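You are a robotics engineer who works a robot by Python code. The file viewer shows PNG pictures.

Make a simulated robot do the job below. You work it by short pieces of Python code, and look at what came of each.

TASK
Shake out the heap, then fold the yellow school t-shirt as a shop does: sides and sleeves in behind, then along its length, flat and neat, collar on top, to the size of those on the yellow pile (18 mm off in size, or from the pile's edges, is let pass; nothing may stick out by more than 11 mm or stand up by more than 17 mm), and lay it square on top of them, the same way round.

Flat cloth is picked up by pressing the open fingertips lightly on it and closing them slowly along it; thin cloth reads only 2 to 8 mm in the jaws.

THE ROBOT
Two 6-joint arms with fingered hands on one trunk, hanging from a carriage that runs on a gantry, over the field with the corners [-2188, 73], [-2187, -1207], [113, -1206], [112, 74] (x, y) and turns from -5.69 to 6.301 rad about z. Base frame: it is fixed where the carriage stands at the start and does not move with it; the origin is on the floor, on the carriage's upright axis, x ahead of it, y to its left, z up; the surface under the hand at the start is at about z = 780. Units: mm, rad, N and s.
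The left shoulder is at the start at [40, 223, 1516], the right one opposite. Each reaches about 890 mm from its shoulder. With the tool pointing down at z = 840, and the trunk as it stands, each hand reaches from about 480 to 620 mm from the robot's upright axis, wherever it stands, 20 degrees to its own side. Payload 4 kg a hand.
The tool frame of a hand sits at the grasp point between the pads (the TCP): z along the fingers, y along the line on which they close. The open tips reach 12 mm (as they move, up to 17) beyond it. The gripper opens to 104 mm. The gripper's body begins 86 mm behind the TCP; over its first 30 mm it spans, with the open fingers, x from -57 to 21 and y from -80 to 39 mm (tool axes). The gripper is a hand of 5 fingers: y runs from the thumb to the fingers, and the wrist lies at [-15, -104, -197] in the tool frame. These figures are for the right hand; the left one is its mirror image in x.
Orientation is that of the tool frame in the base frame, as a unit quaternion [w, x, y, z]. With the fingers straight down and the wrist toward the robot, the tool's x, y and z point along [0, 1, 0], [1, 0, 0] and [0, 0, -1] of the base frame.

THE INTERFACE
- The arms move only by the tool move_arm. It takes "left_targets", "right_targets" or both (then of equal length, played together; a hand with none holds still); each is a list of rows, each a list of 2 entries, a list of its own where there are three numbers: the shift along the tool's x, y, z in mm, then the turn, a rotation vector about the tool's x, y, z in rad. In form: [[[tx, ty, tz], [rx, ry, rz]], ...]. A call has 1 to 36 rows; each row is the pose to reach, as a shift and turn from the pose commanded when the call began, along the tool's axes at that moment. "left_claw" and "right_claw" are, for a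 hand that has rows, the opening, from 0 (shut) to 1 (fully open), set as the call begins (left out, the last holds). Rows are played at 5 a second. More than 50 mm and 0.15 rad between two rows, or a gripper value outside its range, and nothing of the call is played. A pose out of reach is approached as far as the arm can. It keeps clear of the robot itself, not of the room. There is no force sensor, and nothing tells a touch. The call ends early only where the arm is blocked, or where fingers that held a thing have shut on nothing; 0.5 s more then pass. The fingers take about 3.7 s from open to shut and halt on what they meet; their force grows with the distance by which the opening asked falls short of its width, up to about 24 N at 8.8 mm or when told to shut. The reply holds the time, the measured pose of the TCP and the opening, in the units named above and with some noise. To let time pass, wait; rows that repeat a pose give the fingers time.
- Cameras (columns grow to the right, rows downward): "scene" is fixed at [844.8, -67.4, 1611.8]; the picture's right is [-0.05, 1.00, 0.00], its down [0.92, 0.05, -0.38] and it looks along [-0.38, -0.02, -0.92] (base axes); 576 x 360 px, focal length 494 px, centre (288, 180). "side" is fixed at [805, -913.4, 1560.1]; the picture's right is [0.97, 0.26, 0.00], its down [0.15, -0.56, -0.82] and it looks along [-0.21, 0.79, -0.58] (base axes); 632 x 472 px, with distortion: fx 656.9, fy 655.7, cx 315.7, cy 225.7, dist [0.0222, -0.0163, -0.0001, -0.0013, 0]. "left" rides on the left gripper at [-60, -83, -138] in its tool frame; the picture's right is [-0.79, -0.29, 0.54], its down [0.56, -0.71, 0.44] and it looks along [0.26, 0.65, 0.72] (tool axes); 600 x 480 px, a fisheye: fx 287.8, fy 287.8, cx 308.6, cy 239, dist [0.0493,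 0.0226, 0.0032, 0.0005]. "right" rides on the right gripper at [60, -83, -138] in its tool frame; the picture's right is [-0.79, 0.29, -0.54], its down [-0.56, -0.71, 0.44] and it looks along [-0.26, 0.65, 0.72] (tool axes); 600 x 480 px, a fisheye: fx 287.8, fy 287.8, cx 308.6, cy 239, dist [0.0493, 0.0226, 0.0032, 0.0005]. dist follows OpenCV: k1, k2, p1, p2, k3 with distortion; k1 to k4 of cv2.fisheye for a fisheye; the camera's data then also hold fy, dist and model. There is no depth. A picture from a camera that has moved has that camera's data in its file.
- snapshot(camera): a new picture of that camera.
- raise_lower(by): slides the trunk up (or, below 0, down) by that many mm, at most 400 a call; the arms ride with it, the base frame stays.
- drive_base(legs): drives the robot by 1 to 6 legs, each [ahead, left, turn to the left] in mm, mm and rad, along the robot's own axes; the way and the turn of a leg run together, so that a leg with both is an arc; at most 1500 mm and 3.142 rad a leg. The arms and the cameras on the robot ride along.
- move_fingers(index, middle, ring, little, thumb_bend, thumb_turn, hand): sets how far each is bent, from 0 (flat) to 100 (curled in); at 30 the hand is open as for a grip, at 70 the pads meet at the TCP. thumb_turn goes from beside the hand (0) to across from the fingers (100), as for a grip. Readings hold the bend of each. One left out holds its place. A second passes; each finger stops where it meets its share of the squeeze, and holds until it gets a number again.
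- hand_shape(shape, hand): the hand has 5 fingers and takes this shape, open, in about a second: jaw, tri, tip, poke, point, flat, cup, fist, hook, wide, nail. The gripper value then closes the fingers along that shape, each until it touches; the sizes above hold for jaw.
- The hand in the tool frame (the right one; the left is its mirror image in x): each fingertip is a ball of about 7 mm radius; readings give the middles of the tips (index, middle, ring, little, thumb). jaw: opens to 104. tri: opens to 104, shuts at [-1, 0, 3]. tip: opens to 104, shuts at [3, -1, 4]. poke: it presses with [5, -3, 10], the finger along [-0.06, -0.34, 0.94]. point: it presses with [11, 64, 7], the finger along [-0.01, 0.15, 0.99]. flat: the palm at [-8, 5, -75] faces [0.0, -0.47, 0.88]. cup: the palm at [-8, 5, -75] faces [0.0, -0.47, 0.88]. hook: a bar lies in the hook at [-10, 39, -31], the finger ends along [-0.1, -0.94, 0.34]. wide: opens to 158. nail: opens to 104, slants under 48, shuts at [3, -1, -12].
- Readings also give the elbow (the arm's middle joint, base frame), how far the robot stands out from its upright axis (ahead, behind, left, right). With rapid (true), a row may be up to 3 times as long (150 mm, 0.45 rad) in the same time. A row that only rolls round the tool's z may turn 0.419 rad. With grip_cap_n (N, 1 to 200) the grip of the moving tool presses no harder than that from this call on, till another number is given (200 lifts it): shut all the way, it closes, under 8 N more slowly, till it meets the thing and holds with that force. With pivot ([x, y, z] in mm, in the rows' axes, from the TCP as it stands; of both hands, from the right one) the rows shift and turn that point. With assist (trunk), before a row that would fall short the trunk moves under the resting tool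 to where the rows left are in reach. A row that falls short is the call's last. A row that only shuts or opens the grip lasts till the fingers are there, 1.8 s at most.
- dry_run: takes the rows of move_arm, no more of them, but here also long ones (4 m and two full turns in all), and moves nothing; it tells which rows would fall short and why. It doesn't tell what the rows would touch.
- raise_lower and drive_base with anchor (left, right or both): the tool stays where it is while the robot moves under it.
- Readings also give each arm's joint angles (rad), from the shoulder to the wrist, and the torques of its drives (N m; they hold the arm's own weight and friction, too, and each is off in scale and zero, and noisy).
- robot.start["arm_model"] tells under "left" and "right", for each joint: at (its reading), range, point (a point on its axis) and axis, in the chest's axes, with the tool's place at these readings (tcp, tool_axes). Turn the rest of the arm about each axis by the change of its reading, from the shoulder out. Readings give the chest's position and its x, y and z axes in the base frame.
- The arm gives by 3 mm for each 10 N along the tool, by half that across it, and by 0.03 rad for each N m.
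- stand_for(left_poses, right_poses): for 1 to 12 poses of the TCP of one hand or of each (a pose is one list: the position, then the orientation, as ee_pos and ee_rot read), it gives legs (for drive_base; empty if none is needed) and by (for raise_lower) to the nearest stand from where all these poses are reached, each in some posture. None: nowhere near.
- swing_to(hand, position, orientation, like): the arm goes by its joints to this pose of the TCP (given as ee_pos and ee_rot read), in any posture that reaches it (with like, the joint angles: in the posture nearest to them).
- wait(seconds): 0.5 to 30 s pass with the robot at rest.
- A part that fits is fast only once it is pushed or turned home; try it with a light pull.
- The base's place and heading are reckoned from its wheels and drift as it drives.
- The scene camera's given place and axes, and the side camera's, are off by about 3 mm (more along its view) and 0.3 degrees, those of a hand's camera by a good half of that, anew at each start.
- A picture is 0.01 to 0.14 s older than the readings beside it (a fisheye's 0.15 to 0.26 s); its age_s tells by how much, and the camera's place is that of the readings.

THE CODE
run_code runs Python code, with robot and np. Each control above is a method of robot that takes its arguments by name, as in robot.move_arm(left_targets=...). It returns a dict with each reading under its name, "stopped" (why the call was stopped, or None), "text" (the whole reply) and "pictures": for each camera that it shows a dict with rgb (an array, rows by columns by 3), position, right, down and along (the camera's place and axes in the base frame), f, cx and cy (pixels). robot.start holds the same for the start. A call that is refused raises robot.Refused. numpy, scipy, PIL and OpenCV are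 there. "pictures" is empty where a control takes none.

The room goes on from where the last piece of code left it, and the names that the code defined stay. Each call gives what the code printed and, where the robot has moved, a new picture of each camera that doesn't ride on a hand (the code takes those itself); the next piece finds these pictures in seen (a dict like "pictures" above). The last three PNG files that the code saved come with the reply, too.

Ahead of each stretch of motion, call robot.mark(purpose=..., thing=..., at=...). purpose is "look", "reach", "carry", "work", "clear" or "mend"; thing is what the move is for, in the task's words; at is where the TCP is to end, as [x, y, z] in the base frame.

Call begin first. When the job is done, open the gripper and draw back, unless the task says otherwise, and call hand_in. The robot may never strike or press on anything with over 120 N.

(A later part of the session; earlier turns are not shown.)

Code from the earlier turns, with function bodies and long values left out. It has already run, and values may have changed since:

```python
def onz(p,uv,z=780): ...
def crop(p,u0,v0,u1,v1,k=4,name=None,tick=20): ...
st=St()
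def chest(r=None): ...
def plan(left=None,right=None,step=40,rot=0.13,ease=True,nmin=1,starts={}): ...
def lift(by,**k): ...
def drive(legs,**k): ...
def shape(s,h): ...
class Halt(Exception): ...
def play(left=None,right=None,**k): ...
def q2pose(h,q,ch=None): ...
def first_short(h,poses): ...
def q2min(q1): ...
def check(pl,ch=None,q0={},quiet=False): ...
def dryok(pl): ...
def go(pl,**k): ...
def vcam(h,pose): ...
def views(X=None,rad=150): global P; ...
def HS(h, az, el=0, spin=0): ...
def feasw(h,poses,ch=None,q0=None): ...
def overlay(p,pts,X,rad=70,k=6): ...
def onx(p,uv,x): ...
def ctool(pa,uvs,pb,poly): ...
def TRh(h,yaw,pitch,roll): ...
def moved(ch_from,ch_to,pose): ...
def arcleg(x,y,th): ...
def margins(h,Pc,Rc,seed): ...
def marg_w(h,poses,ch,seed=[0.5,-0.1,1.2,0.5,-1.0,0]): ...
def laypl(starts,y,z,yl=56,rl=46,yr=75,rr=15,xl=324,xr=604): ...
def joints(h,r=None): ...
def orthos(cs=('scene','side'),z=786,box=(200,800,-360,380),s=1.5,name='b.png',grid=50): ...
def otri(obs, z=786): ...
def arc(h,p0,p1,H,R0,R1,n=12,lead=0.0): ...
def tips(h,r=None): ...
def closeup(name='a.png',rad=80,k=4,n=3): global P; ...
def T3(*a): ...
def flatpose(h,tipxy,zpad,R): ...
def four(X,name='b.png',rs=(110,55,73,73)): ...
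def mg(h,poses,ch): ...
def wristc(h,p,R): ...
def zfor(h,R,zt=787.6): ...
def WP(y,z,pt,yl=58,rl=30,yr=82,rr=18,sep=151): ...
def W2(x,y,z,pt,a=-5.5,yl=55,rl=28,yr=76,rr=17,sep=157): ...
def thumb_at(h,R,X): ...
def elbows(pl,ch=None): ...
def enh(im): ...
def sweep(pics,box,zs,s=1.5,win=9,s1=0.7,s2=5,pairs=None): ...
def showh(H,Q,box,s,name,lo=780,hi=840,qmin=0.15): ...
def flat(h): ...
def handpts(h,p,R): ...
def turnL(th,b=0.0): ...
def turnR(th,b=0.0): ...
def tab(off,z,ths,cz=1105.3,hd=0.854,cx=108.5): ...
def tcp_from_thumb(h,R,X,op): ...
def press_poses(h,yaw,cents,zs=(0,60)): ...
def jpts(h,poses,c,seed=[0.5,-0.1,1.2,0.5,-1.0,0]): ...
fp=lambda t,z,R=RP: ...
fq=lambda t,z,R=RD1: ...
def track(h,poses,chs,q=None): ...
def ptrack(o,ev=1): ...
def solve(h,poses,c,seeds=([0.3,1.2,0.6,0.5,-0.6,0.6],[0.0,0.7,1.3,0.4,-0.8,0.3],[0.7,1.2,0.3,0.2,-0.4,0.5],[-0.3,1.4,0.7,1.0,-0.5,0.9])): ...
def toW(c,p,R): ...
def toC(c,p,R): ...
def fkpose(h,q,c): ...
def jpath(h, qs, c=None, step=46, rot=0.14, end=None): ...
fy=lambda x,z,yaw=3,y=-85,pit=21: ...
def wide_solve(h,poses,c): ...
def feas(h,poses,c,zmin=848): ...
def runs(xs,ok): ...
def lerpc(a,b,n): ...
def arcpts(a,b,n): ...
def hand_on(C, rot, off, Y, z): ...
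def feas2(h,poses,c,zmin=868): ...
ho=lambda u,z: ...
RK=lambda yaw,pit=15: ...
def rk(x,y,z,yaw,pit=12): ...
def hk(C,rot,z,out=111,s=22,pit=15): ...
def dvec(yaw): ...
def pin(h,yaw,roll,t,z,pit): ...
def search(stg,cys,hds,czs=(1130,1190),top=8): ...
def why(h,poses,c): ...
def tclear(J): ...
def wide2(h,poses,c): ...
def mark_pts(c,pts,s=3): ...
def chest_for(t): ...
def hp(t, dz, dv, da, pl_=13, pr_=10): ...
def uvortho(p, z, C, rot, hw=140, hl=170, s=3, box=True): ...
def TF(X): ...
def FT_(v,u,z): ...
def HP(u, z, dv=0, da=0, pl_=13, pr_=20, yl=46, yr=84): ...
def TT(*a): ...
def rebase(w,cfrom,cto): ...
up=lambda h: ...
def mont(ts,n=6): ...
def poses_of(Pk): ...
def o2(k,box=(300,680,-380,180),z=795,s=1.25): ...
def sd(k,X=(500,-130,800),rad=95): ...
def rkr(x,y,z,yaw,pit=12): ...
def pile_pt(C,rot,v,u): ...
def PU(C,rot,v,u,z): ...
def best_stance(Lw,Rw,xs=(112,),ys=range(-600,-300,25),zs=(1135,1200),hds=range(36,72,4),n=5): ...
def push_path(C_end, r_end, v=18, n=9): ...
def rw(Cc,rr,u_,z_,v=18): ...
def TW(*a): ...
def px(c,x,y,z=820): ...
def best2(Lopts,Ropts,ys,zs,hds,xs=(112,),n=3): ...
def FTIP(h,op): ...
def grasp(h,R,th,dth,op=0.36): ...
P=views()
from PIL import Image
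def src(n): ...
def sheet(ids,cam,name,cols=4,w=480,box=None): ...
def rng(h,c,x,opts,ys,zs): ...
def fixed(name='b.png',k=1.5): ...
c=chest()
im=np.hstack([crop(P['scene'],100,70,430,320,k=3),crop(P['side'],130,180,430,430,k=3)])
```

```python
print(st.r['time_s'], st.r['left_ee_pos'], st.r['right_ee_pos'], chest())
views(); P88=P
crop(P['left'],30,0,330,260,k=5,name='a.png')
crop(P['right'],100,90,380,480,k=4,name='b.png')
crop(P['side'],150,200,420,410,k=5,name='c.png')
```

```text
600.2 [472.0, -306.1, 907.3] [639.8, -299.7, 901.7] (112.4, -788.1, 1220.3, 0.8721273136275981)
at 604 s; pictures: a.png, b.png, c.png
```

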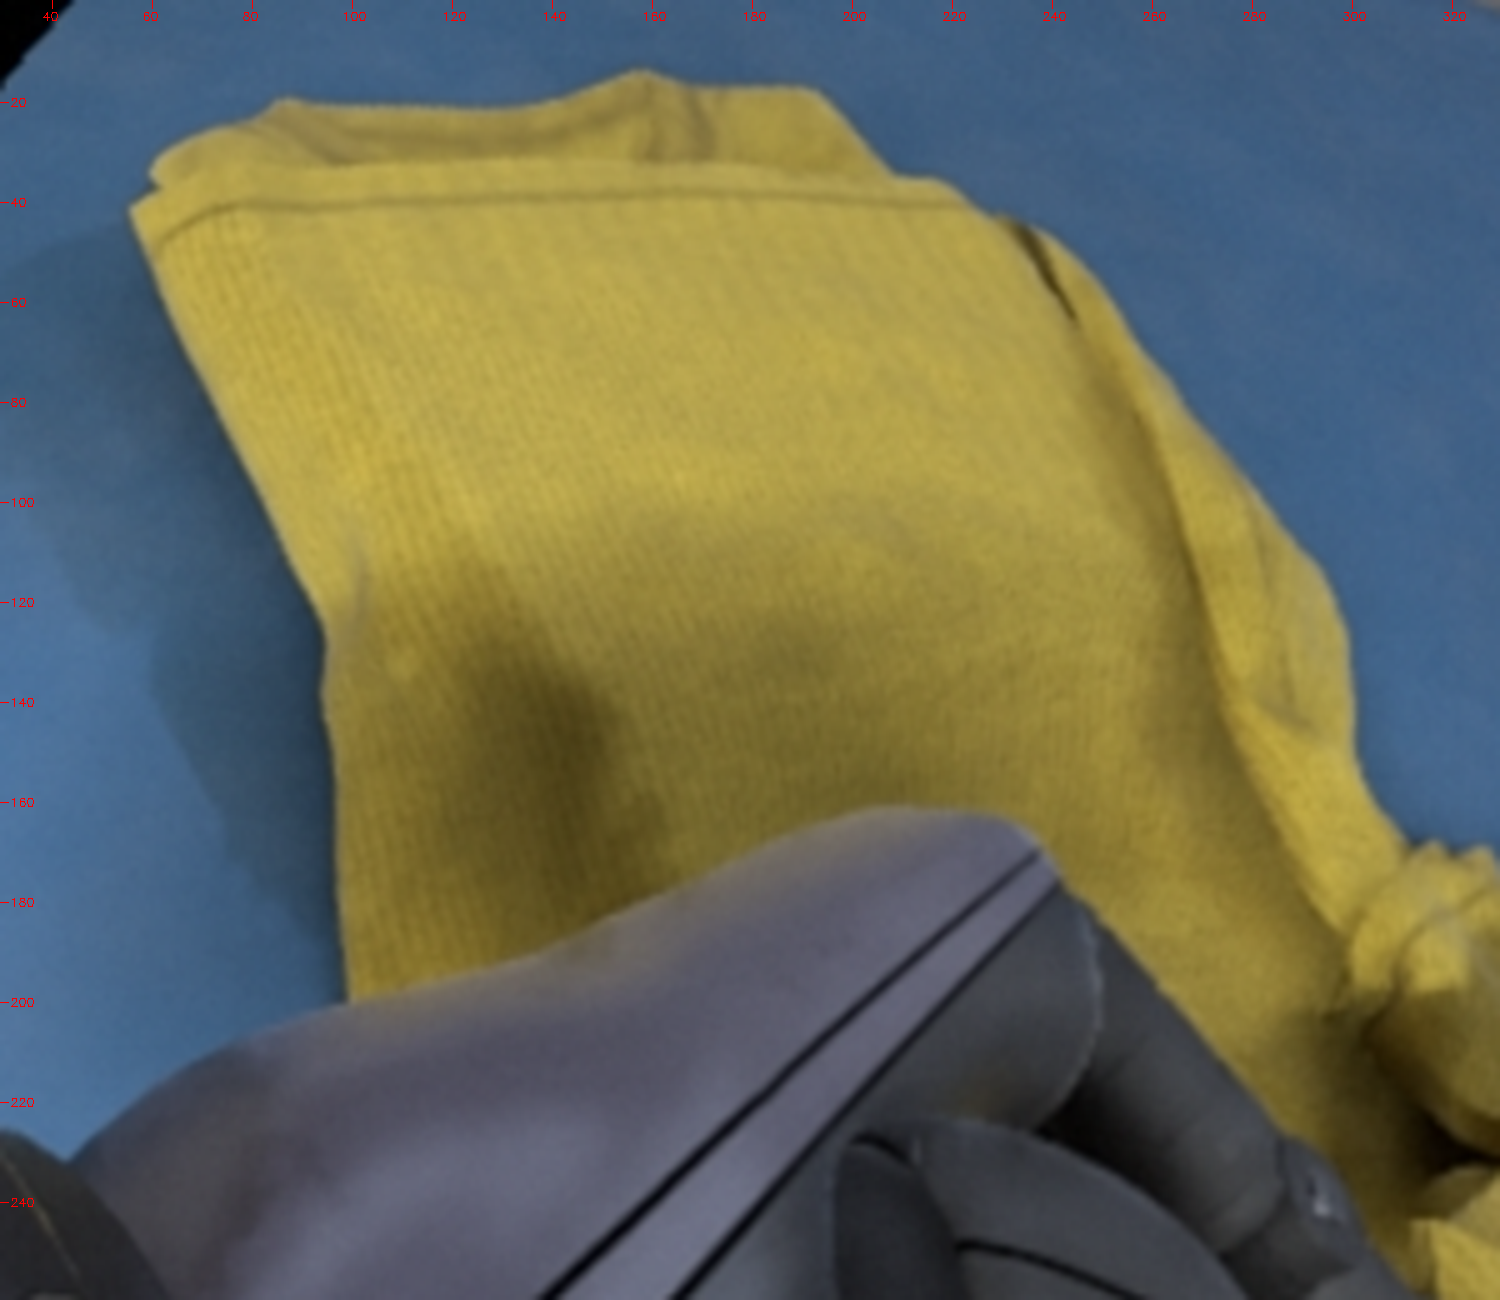

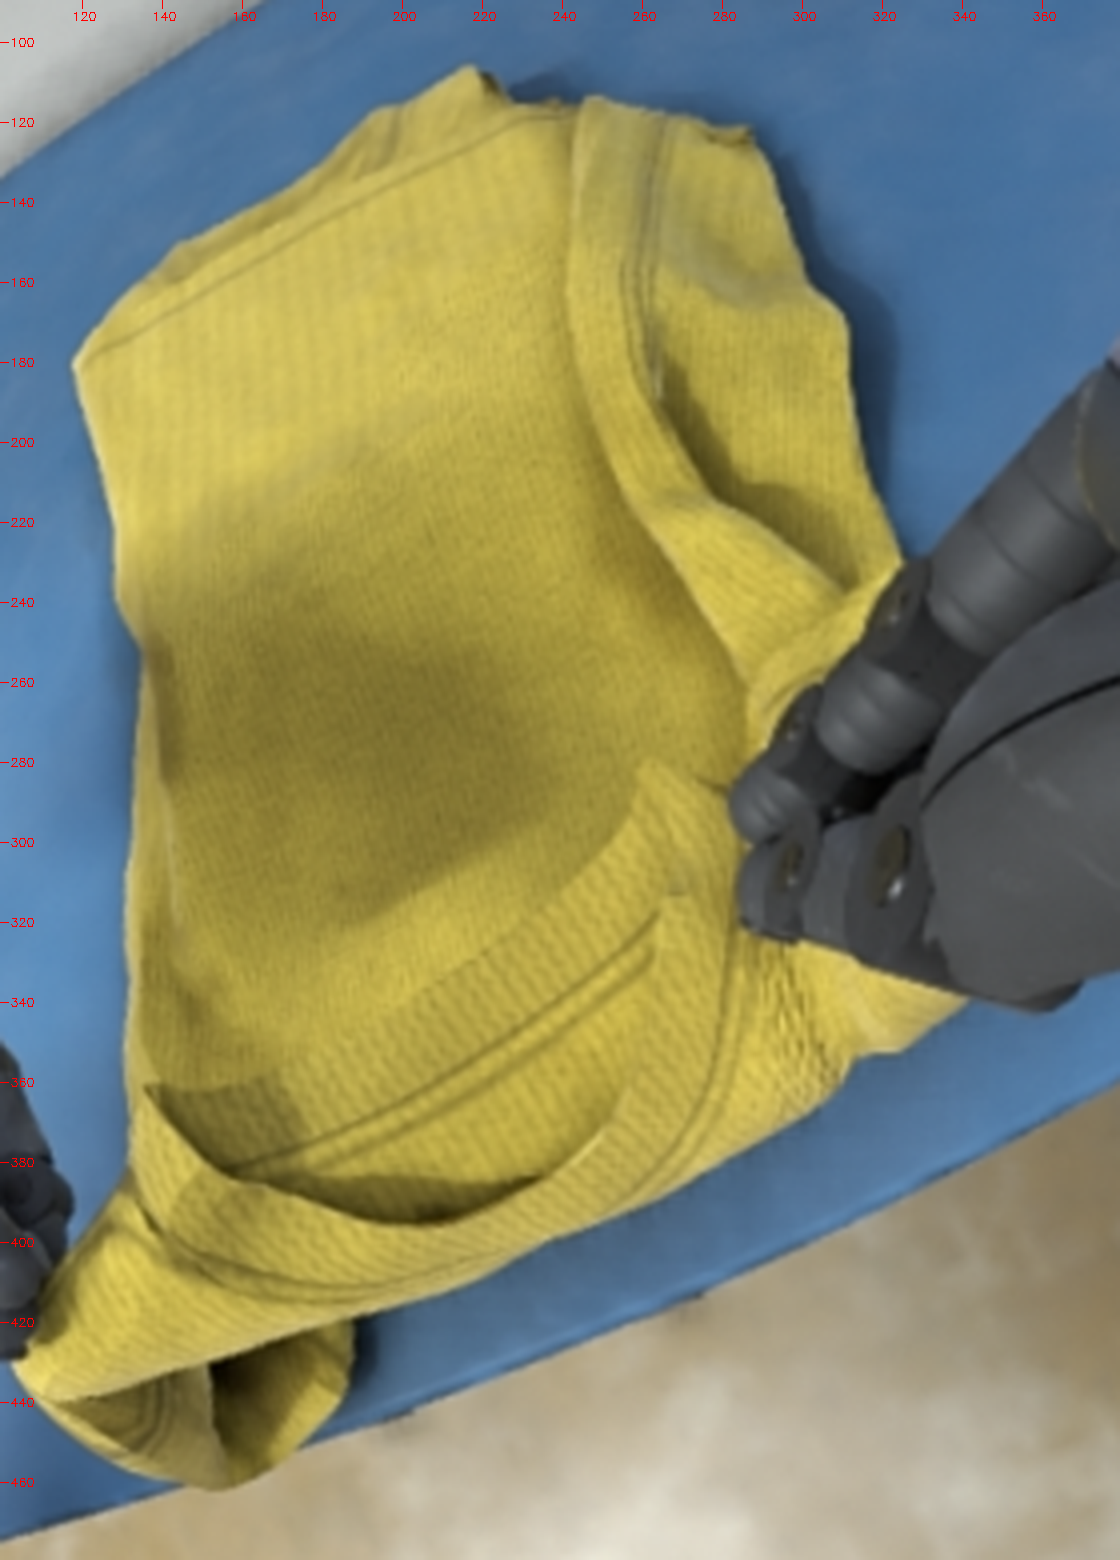

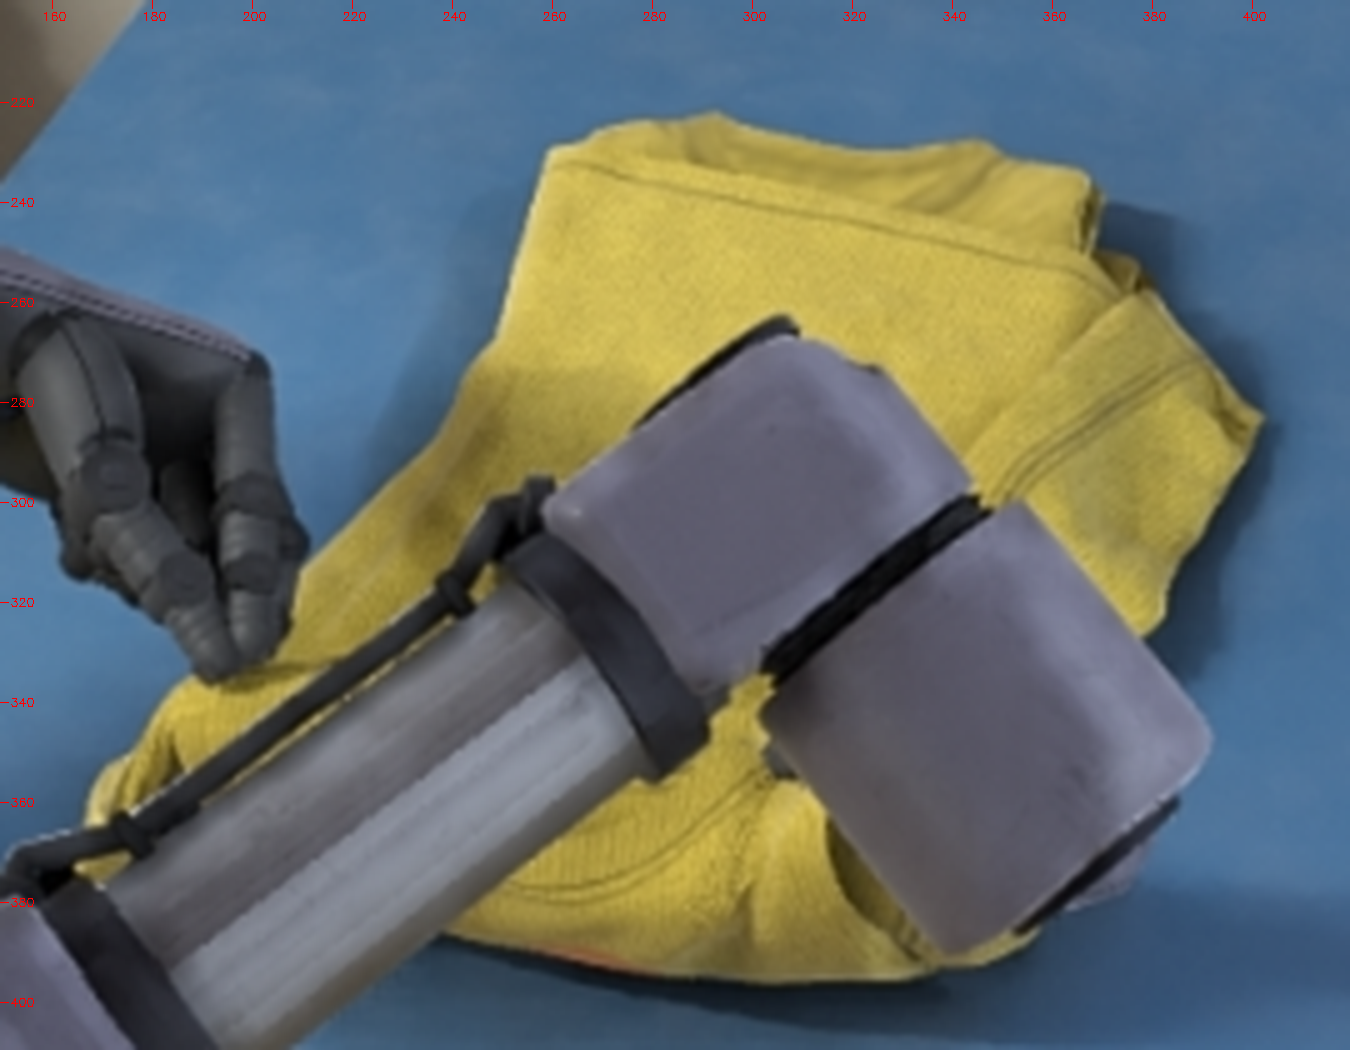

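```python
im=np.hstack([crop(P['left'],140,270,360,430,k=4),crop(P['right'],60,320,280,480,k=4)]); Image.fromarray(im).save('a.png')
im=np.hstack([crop(P['side'],140,300,280,420,k=6),crop(P['scene'],100,80,240,200,k=6)]); Image.fromarray(im).save('b.png')
for c in ('left','right'): print(c,P[c]['position'].round())
for uv in [(230,404),(174,362),(272,380)]: print('L',uv,[onz(P['left'],np.array(uv),z).round() for z in (790,820,850)])
for uv in [(157,462),(187,430),(185,445),(152,432),(105,433)]: print('R',uv,[onz(P['right'],np.array(uv),z).round() for z in (790,820,850)])
```

```text
left [ 371. -273. 1043.]
right [ 655. -360. 1062.]
L (230, 404) [array([ 416., -355.,  790.]), array([ 411., -345.,  820.]), array([ 406., -335.,  850.])]
L (174, 362) [array([ 402., -296.,  790.]), array([ 398., -294.,  820.]), array([ 395., -291.,  850.])]
L (272, 380) [array([ 461., -366.,  790.]), array([ 450., -355.,  820.]), array([ 440., -344.,  850.])]
R (157, 462) [array([ 406., -352.,  790.]), array([ 434., -353.,  820.]), array([ 461., -354.,  850.])]
R (187, 430) [array([ 458., -331.,  790.]), array([ 480., -334.,  820.]), array([ 501., -338.,  850.])]
R (185, 445) [array([ 449., -345.,  790.]), array([ 472., -347.,  820.]), array([ 495., -348.,  850.])]
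R (152, 432) [array([ 411., -320.,  790.]), array([ 438., -324.,  820.]), array([ 465., -329.,  850.])]
R (105, 433) [array([ 336., -302.,  790.]), array([ 371., -308.,  820.]), array([ 406., -315.,  850.])]
at 604 s; pictures: a.png, b.png
```

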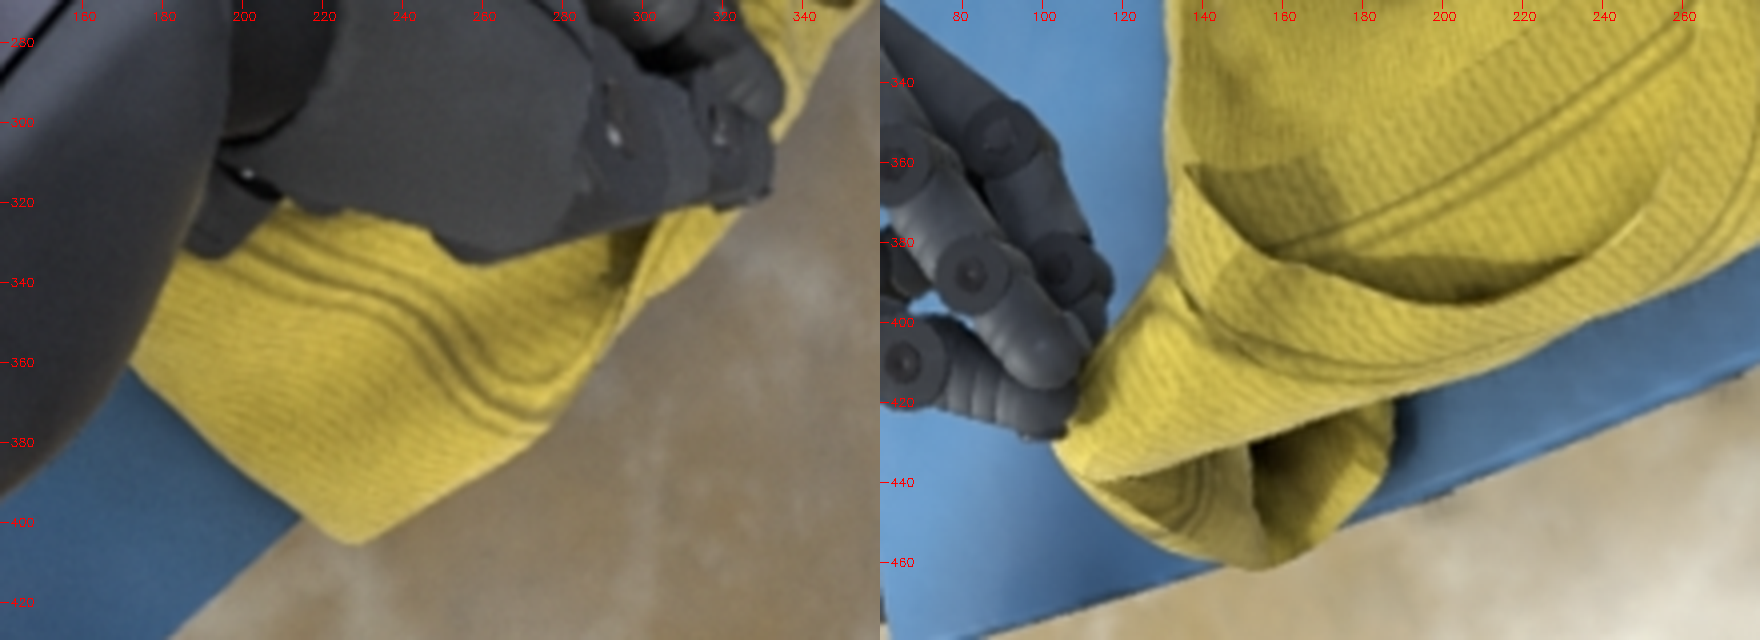

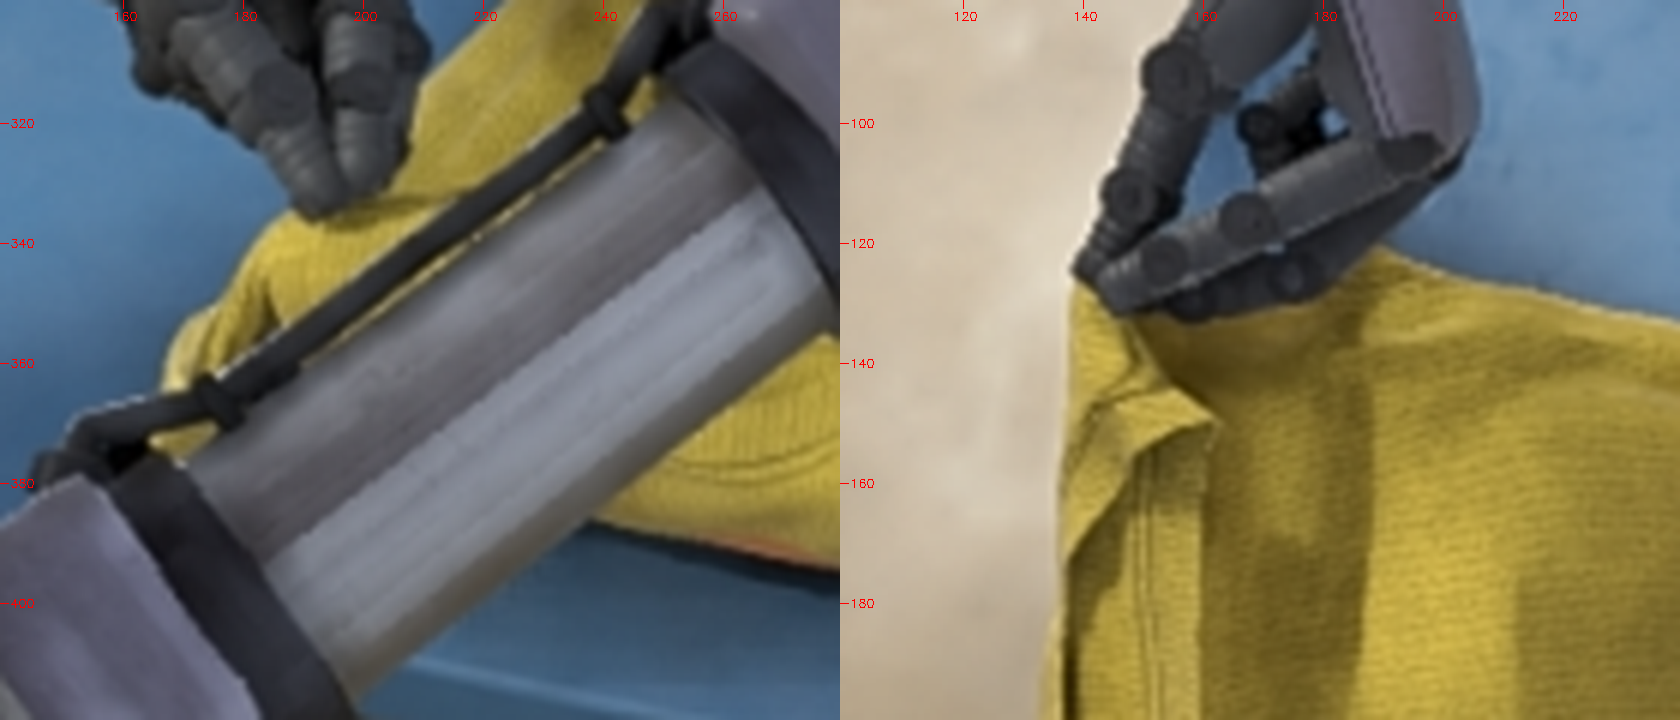

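```python
L=lambda x,y,z,o:(np.array([x,y,z],float),TRh('left',*o))
Rr=lambda x,y,z,o:(np.array([x,y,z],float),TRh('right',*o))
pl1=plan(left=[L(445,-268,985,(52,-20,64)),L(392,-240,1018,(52,-18,62))],right=[Rr(613,-262,980,(51,-16,42)),Rr(560,-234,1013,(52,-14,41))],step=30)
check(pl1)
e1={h:pl1[h][-1] for h in pl1}; q1=dict(st.qend)
pl2=plan(left=[L(400,-252,965,(52,-14,60)),L(470,-295,905,(50,-8,57))],right=[Rr(568,-246,960,(54,-10,39)),Rr(638,-289,901,(57,-4,35))],step=25,starts=e1)
check(pl2,q0=q1)
c=chest()
for by in (-850,-870,-890):
  for z in (1220,1170):
    for o in [(46,0,50),(46,-8,57),(40,5,45),(40,10,50)]:
        print(by,z,o,feas2('left',[L(480,-360+(by+850),880,o),L(500,-395,825,o)],(112,by,z,c[3]))[0].round(2),end=' | ')
    print(feas2('right',[Rr(648,-354+(by+850),880,(60,5,30)),Rr(668,-389,822,(60,5,30))],(112,by,z,c[3]))[0].round(2))
```

```text
left n 7 maxerr 0.0  body 0.12@0 lim 0.27 |q5| 1.45 dq 0.07 elb y<-417 z>930 wr y<-187 z>1023 end [ 0.58  0.16  1.8   0.92 -1.6   0.97]
right n 7 maxerr 0.0  body 0.13@6 lim 0.13 |q5| 1.36 dq 0.05 elb y<-609 z>1052 wr y<-374 z>1074 end [ 1.06 -0.27  0.98  0.33 -1.46  0.55]
left n 8 maxerr 0.0  body 0.09@7 lim 0.25 |q5| 1.36 dq 0.07 elb y<-423 z>923 wr y<-190 z>1013 end [ 0.44 -0.15  1.64  0.61 -1.36  0.54]
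right n 8 maxerr 0.0  body 0.13@0 lim 0.13 |q5| 1.26 dq 0.06 elb y<-611 z>1031 wr y<-375 z>1061 end [ 0.9  -0.11  0.97  0.47 -1.26  0.17]
-850 1220 (46, 0, 50) [ 0.15 -0.14] | -850 1220 (46, -8, 57) [0.26 0.03] | -850 1220 (40, 5, 45) [ 0.18 -0.12] | -850 1220 (40, 10, 50) [0.27 0.  ] | [0.3  0.37]
-850 1170 (46, 0, 50) [ 0.15 -0.21] | -850 1170 (46, -8, 57) [ 0.25 -0.02] | -850 1170 (40, 5, 45) [ 0.18 -0.18] | -850 1170 (40, 10, 50) [ 0.25 -0.07] | [0.29 0.37]
-870 1220 (46, 0, 50) [0.15 0.02] | -870 1220 (46, -8, 57) [0.26 0.2 ] | -870 1220 (40, 5, 45) [0.18 0.05] | -870 1220 (40, 10, 50) [0.27 0.16] | [0.3  0.35]
-870 1170 (46, 0, 50) [ 0.15 -0.03] | -870 1170 (46, -8, 57) [0.25 0.15] | -870 1170 (40, 5, 45) [0.18 0.  ] | -870 1170 (40, 10, 50) [0.25 0.1 ] | [0.29 0.35]
-890 1220 (46, 0, 50) [0.15 0.19] | -890 1220 (46, -8, 57) [0.26 0.26] | -890 1220 (40, 5, 45) [0.18 0.22] | -890 1220 (40, 10, 50) [0.27 0.27] | [0.3  0.34]
-890 1170 (46, 0, 50) [0.15 0.15] | -890 1170 (46, -8, 57) [0.25 0.25] | -890 1170 (40, 5, 45) [0.18 0.18] | -890 1170 (40, 10, 50) [0.25 0.25] | [0.29 0.33]
at 604 s; pictures: none, as the robot has not moved
```

```python
robot.mark(purpose='carry',thing='yellow school t-shirt',at=[392,-240,1018])
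go(pl1)
views(); P89=P
im=np.hstack([crop(P['scene'],100,20,430,320,k=3),crop(P['side'],110,130,430,430,k=3)]); Image.fromarray(im).save('b.png')
```

```text
left n 7 maxerr 0.0  body 0.12@0 lim 0.27 |q5| 1.45 dq 0.07 elb y<-417 z>930 wr y<-187 z>1023 end [ 0.58  0.16  1.8   0.92 -1.6   0.97]
right n 7 maxerr 0.0  body 0.13@6 lim 0.13 |q5| 1.36 dq 0.05 elb y<-609 z>1052 wr y<-374 z>1074 end [ 1.06 -0.27  0.98  0.33 -1.46  0.55]
t 606.3 stopped None chest [ 112.2   -788.3   1220.3      0.872]
  left [ 391.6 -238.9 1016.3] err [-0.4  1.1 -1.7] rot err 0.003 w 0.0 q [ 0.58  0.16  0.    1.8   0.92 -1.6   0.96] elb [60.0, -417.0, 953.0]
  right [ 559.5 -234.4 1012.6] err [-0.5 -0.4 -0.4] rot err 0.004 w 0.0 q [ 1.06 -0.27  0.    0.97  0.33 -1.46  0.55] elb [433.0, -609.0, 1085.0]
at 606 s; pictures: scene, side, a.png, b.png
```

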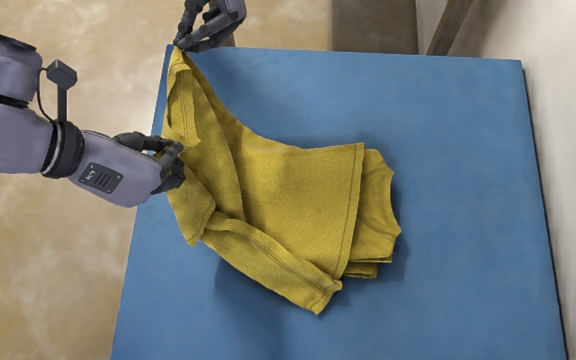

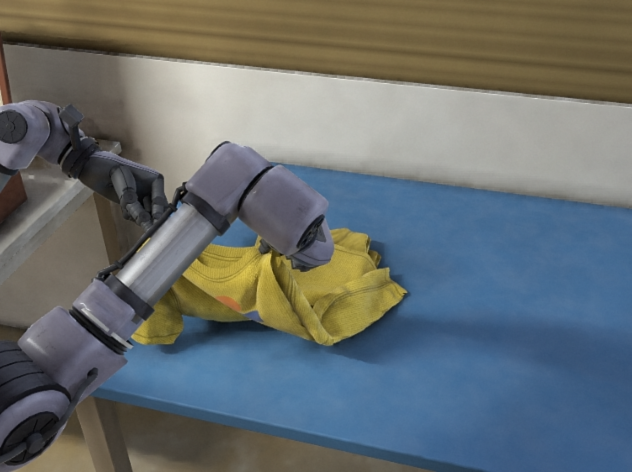

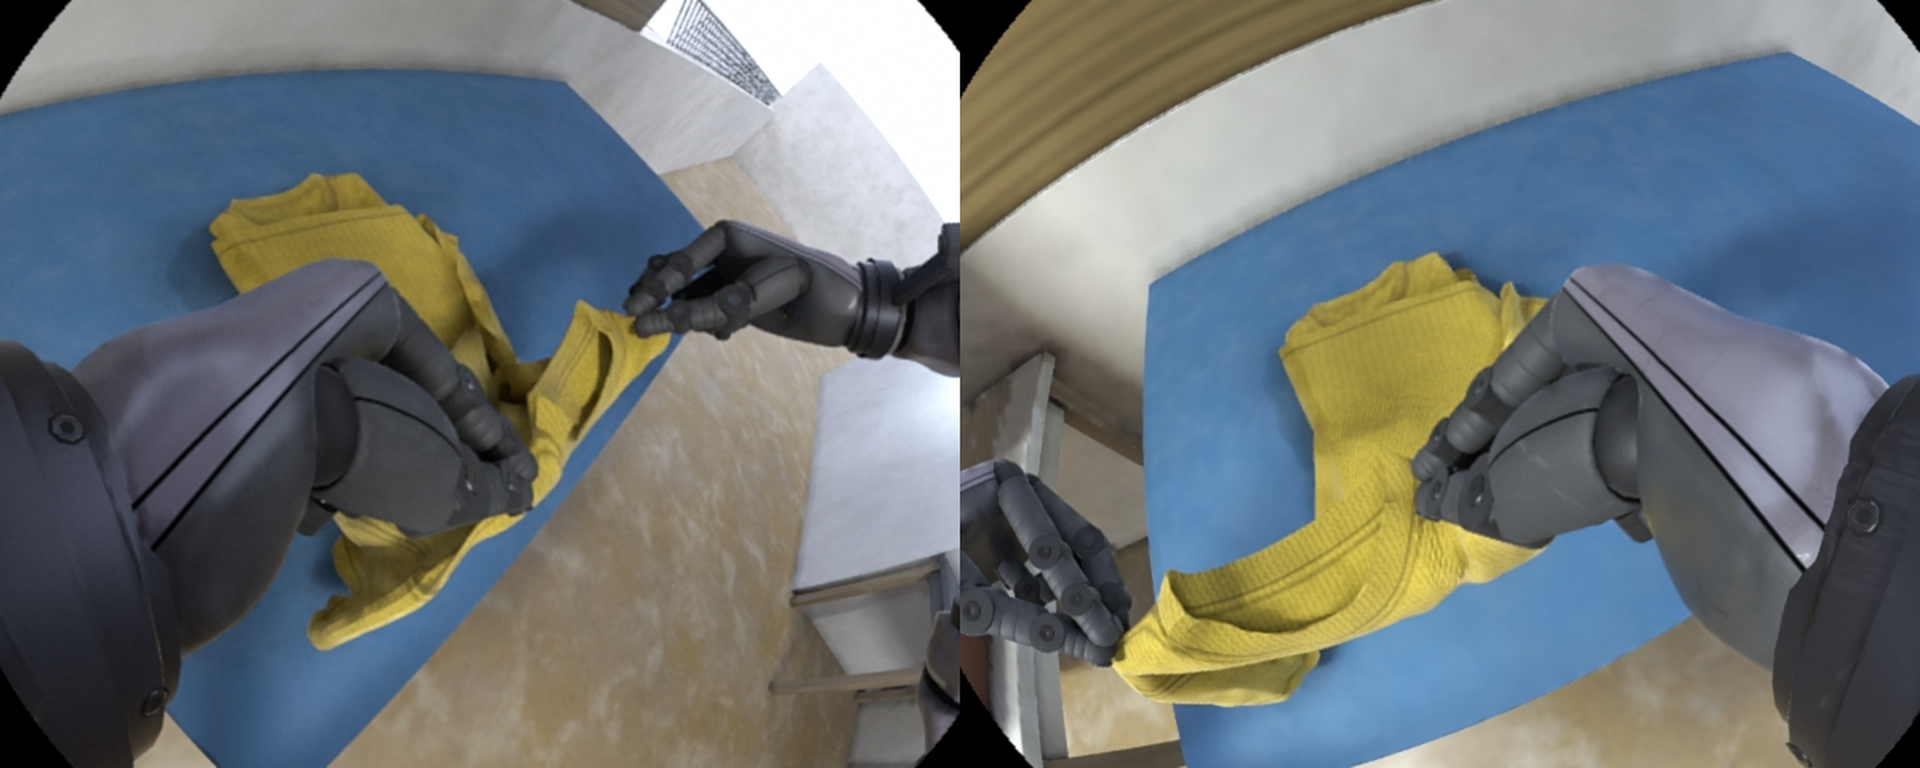

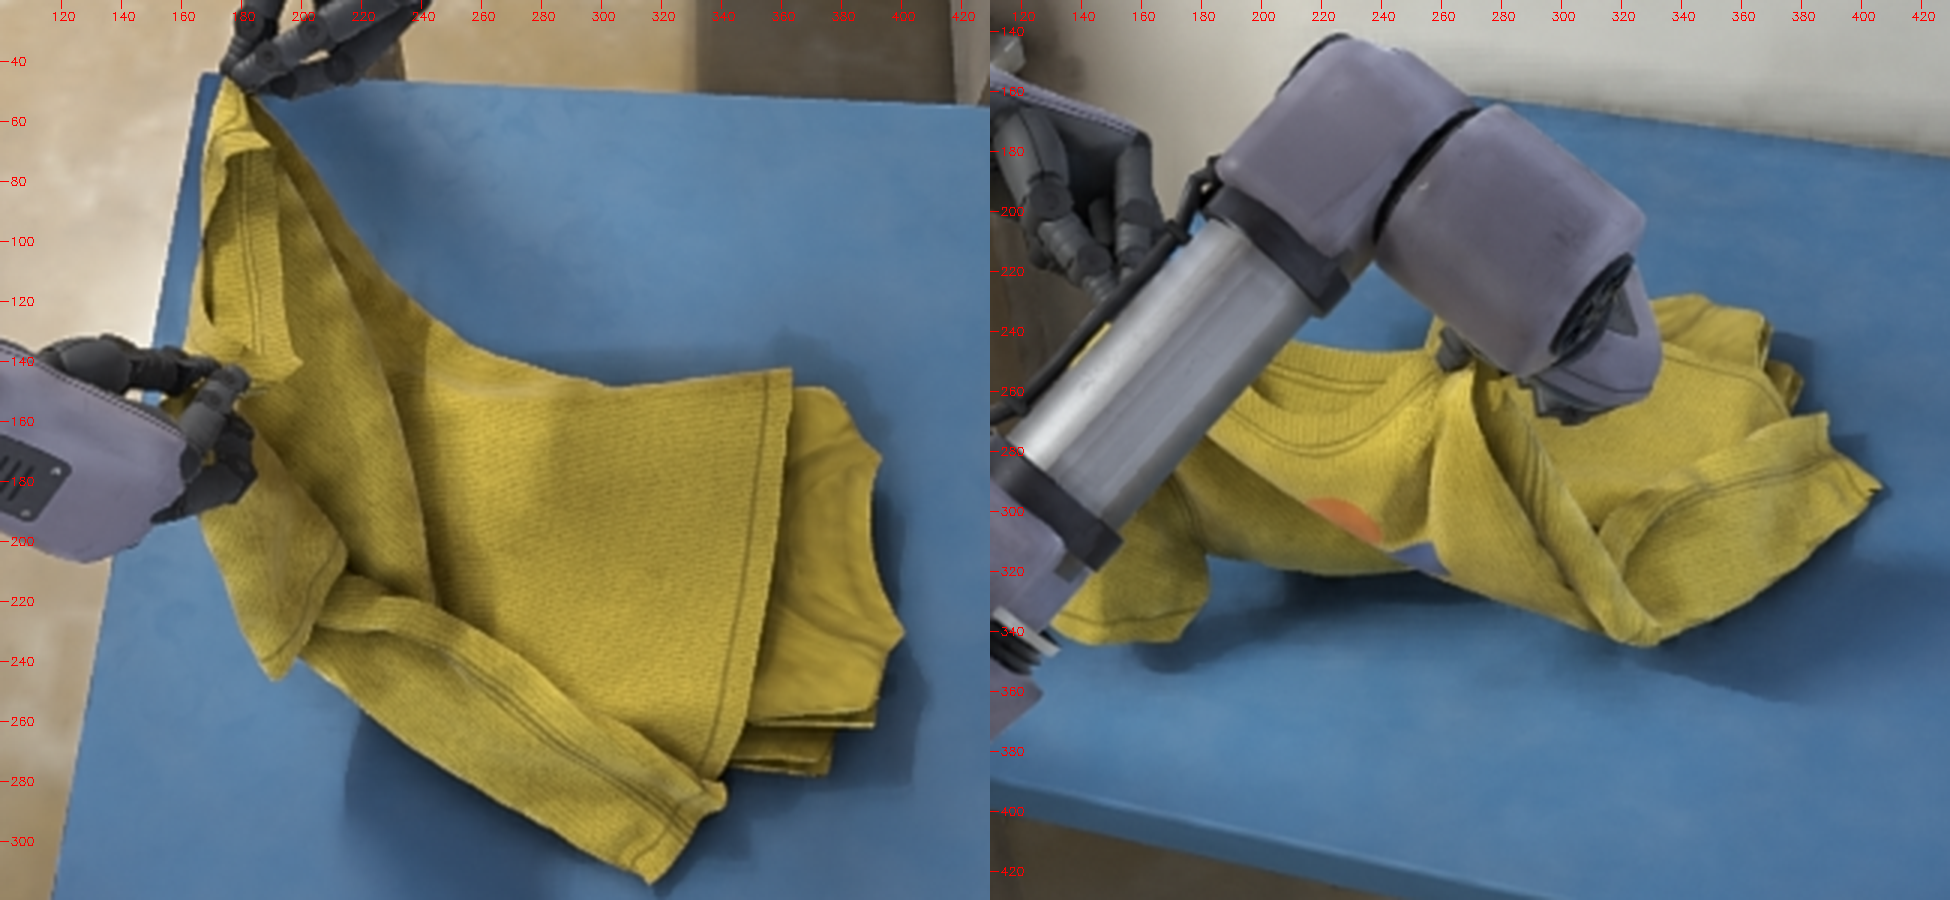

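```python
robot.mark(purpose='carry',thing='yellow school t-shirt',at=[485,-295,910])
pl2=plan(left=[L(408,-246,972,(52,-14,60)),L(445,-266,940,(51,-11,58)),L(487,-296,912,(50,-8,57))],right=[Rr(576,-240,967,(54,-10,39)),Rr(613,-260,936,(55,-7,37)),Rr(655,-290,908,(57,-4,35))],step=22)
go(pl2)
views(); P90=P
im=np.hstack([crop(P['scene'],100,20,430,320,k=3),crop(P['side'],110,130,430,430,k=3)]); Image.fromarray(im).save('b.png')
```

```text
left n 9 maxerr 0.0  body 0.07@8 lim 0.22 |q5| 1.36 dq 0.07 elb y<-422 z>933 wr y<-189 z>1020 end [ 0.48 -0.18  1.6   0.58 -1.36  0.54]
right n 9 maxerr 0.0  body 0.13@0 lim 0.13 |q5| 1.25 dq 0.06 elb y<-611 z>1045 wr y<-375 z>1068 end [ 0.95 -0.08  0.89  0.5  -1.25  0.14]
t 608.8 stopped None chest [ 112.2   -788.3   1220.3      0.872]
  left [ 486.5 -295.5  910.3] err [-0.5  0.5 -1.7] rot err 0.006 w 0.0 q [ 0.48 -0.18  0.    1.6   0.57 -1.36  0.54] elb [132.0, -514.0, 934.0]
  right [ 654.6 -290.2  907.3] err [-0.4 -0.2 -0.7] rot err 0.009 w 0.0 q [ 0.95 -0.08  0.    0.9   0.5  -1.25  0.15] elb [478.0, -657.0, 1045.0]
at 609 s; pictures: scene, side, a.png, b.png
```

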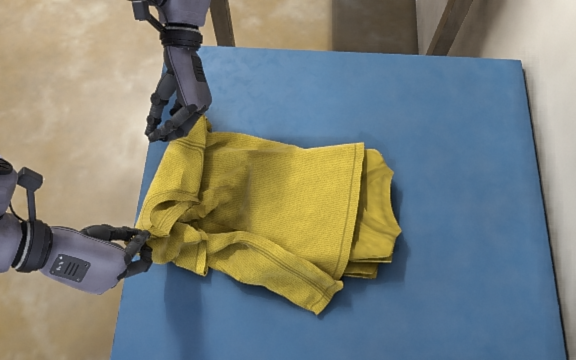

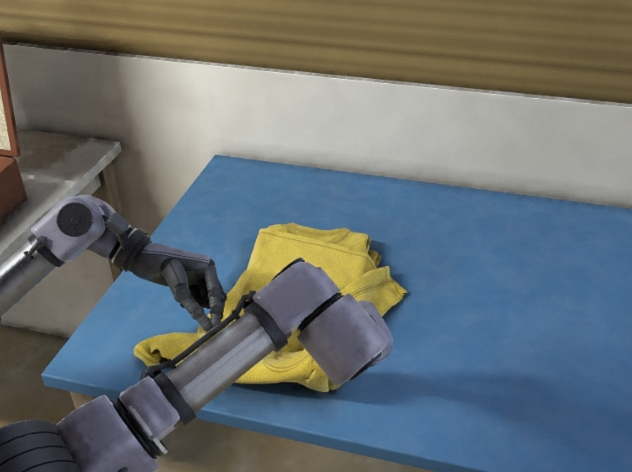

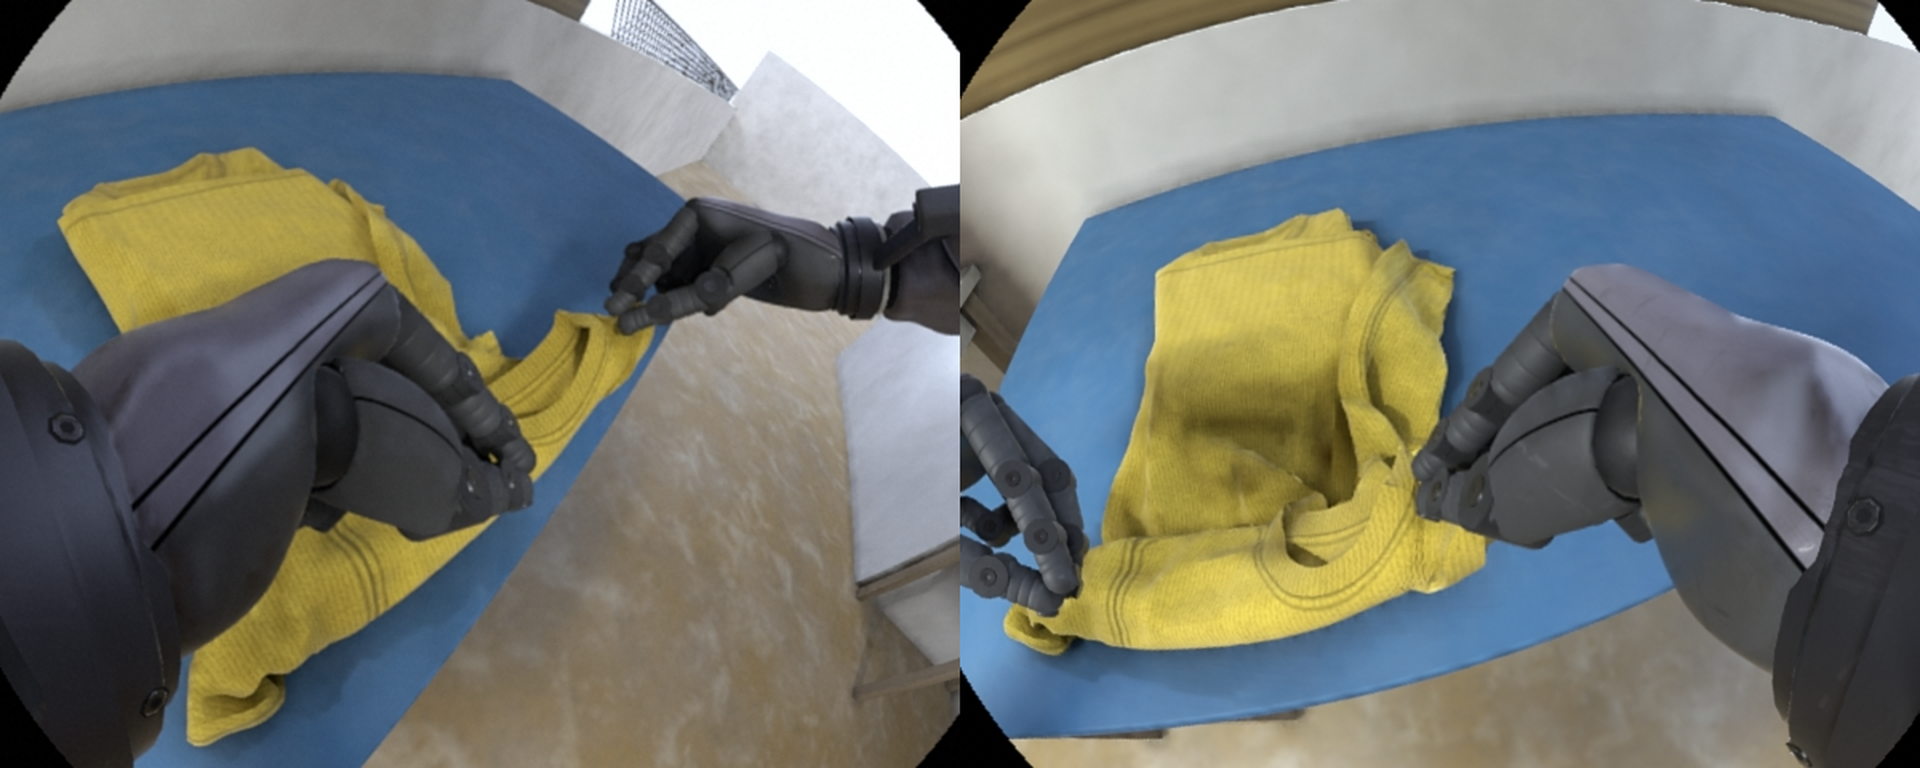

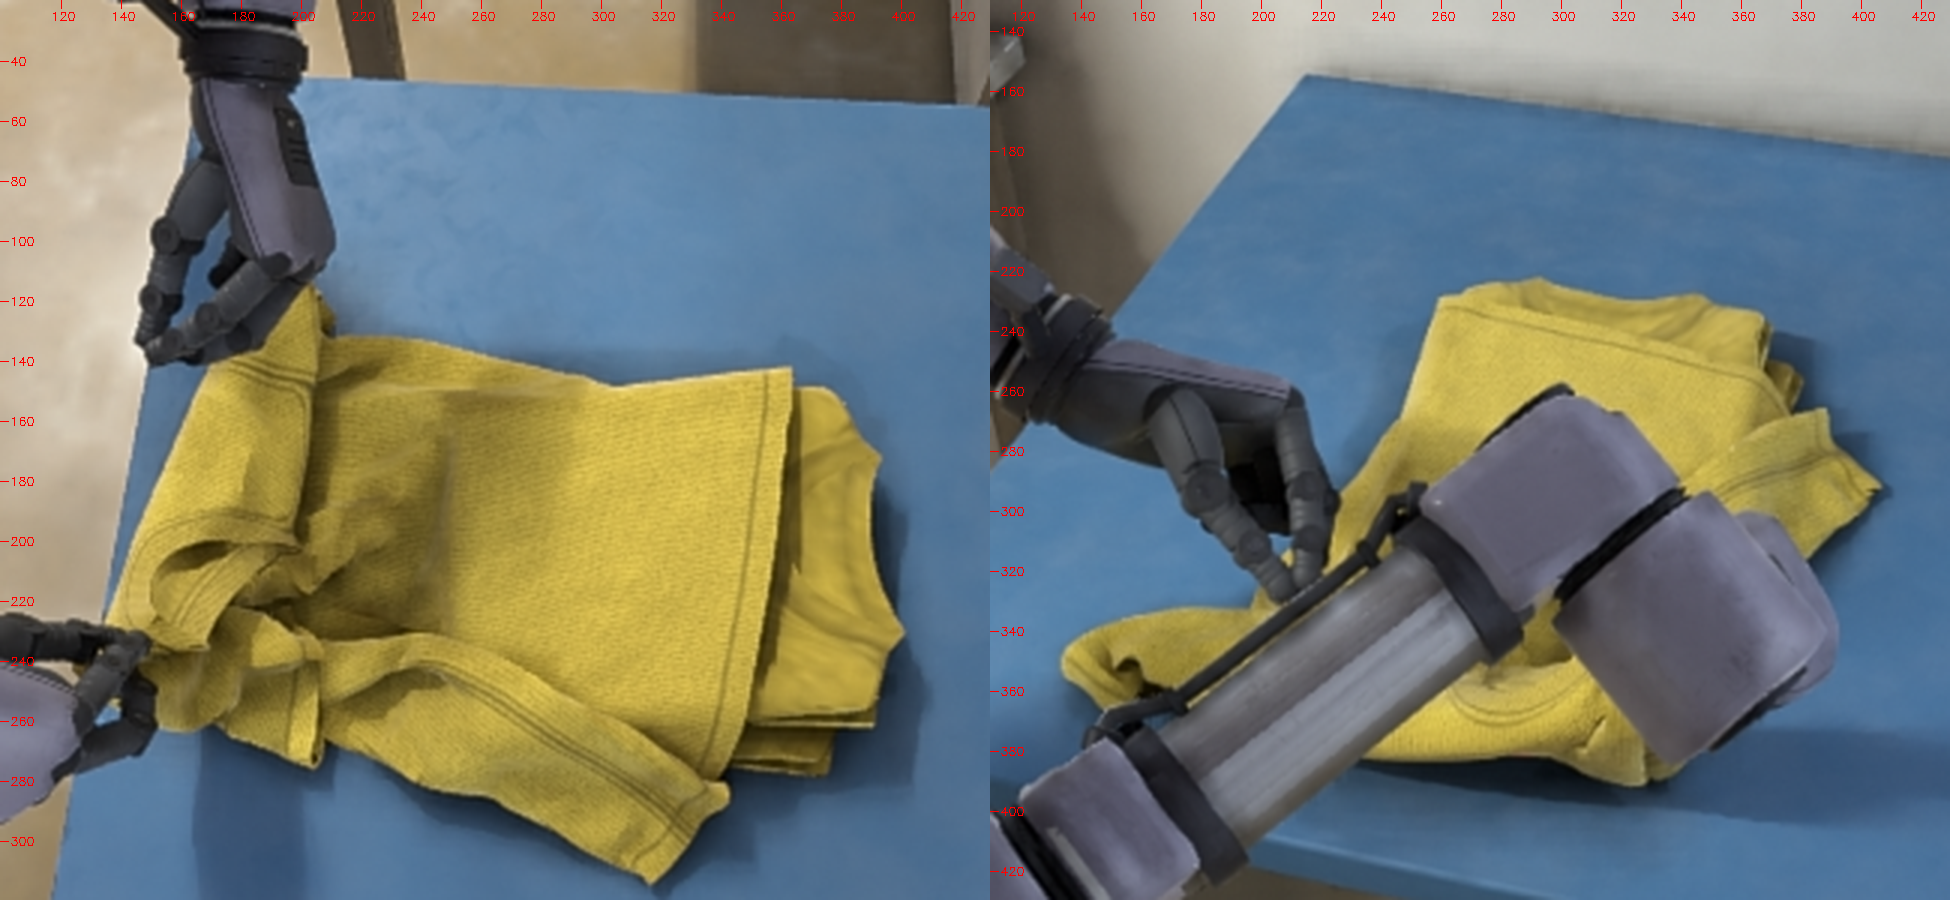

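```python
print(TW(('scene',363,143),('side',260,228),('left',40,136)))
print(TW(('scene',317,314),('side',407,292)), TW(('scene',341,284),('side',388,268)), TW(('scene',333,299),('side',398,281)))
def opts(h,pts,yaws,pits,rolls):
    return {(y,p,r):[(np.array(q,float),TRh(h,y,p,r)) for q in pts] for y in yaws for p in pits for r in rolls}
Lo=opts('left',[(455,35,832),(310,55,860),(380,56,815),(380,56,930)],(40,55,70),(0,10),(0,15))
Ro=opts('right',[(635,30,832),(712,83,815),(712,83,930)],(55,70,85),(0,10,20),(0,15))
res=best2(Lo,Ro,ys=range(-480,-300,40),zs=(1150,1220),hds=(36,44,52,60),n=8)
```

```text
(array([443.4,  45.2, 830.3]), array([1.3, 2.6, 1.6]))
(array([737.6, -26.1, 797.1]), array([0.6, 0.6])) (array([693.9,   9.9, 815.2]), array([2., 2.])) (array([715.3,  -1.1, 798.1]), array([1.8, 1.8]))
(-1.0, 112, -320, 1150, 36, (40, 0, 0), -1.0, (85, 20, 15), 0.22)
(-1.0, 112, -400, 1150, 44, (40, 0, 0), -1.0, (70, 20, 15), 0.18)
(-1.0, 112, -400, 1220, 44, (40, 0, 0), -1.0, (85, 20, 0), 0.09)
(-1.0, 112, -360, 1150, 44, (40, 0, 0), -1.0, (85, 20, 15), 0.3)
(-1.0, 112, -360, 1220, 44, (40, 0, 0), -1.0, (70, 20, 15), 0.25)
(-1.0, 112, -320, 1150, 44, (40, 0, 0), -1.0, (85, 10, 15), 0.32)
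(-1.0, 112, -320, 1220, 44, (40, 0, 0), -1.0, (85, 20, 15), 0.4)
(-1.0, 112, -480, 1150, 52, (40, 0, 0), -1.0, (55, 20, 15), 0.15)
at 609 s; pictures: none, as the robot has not moved
```

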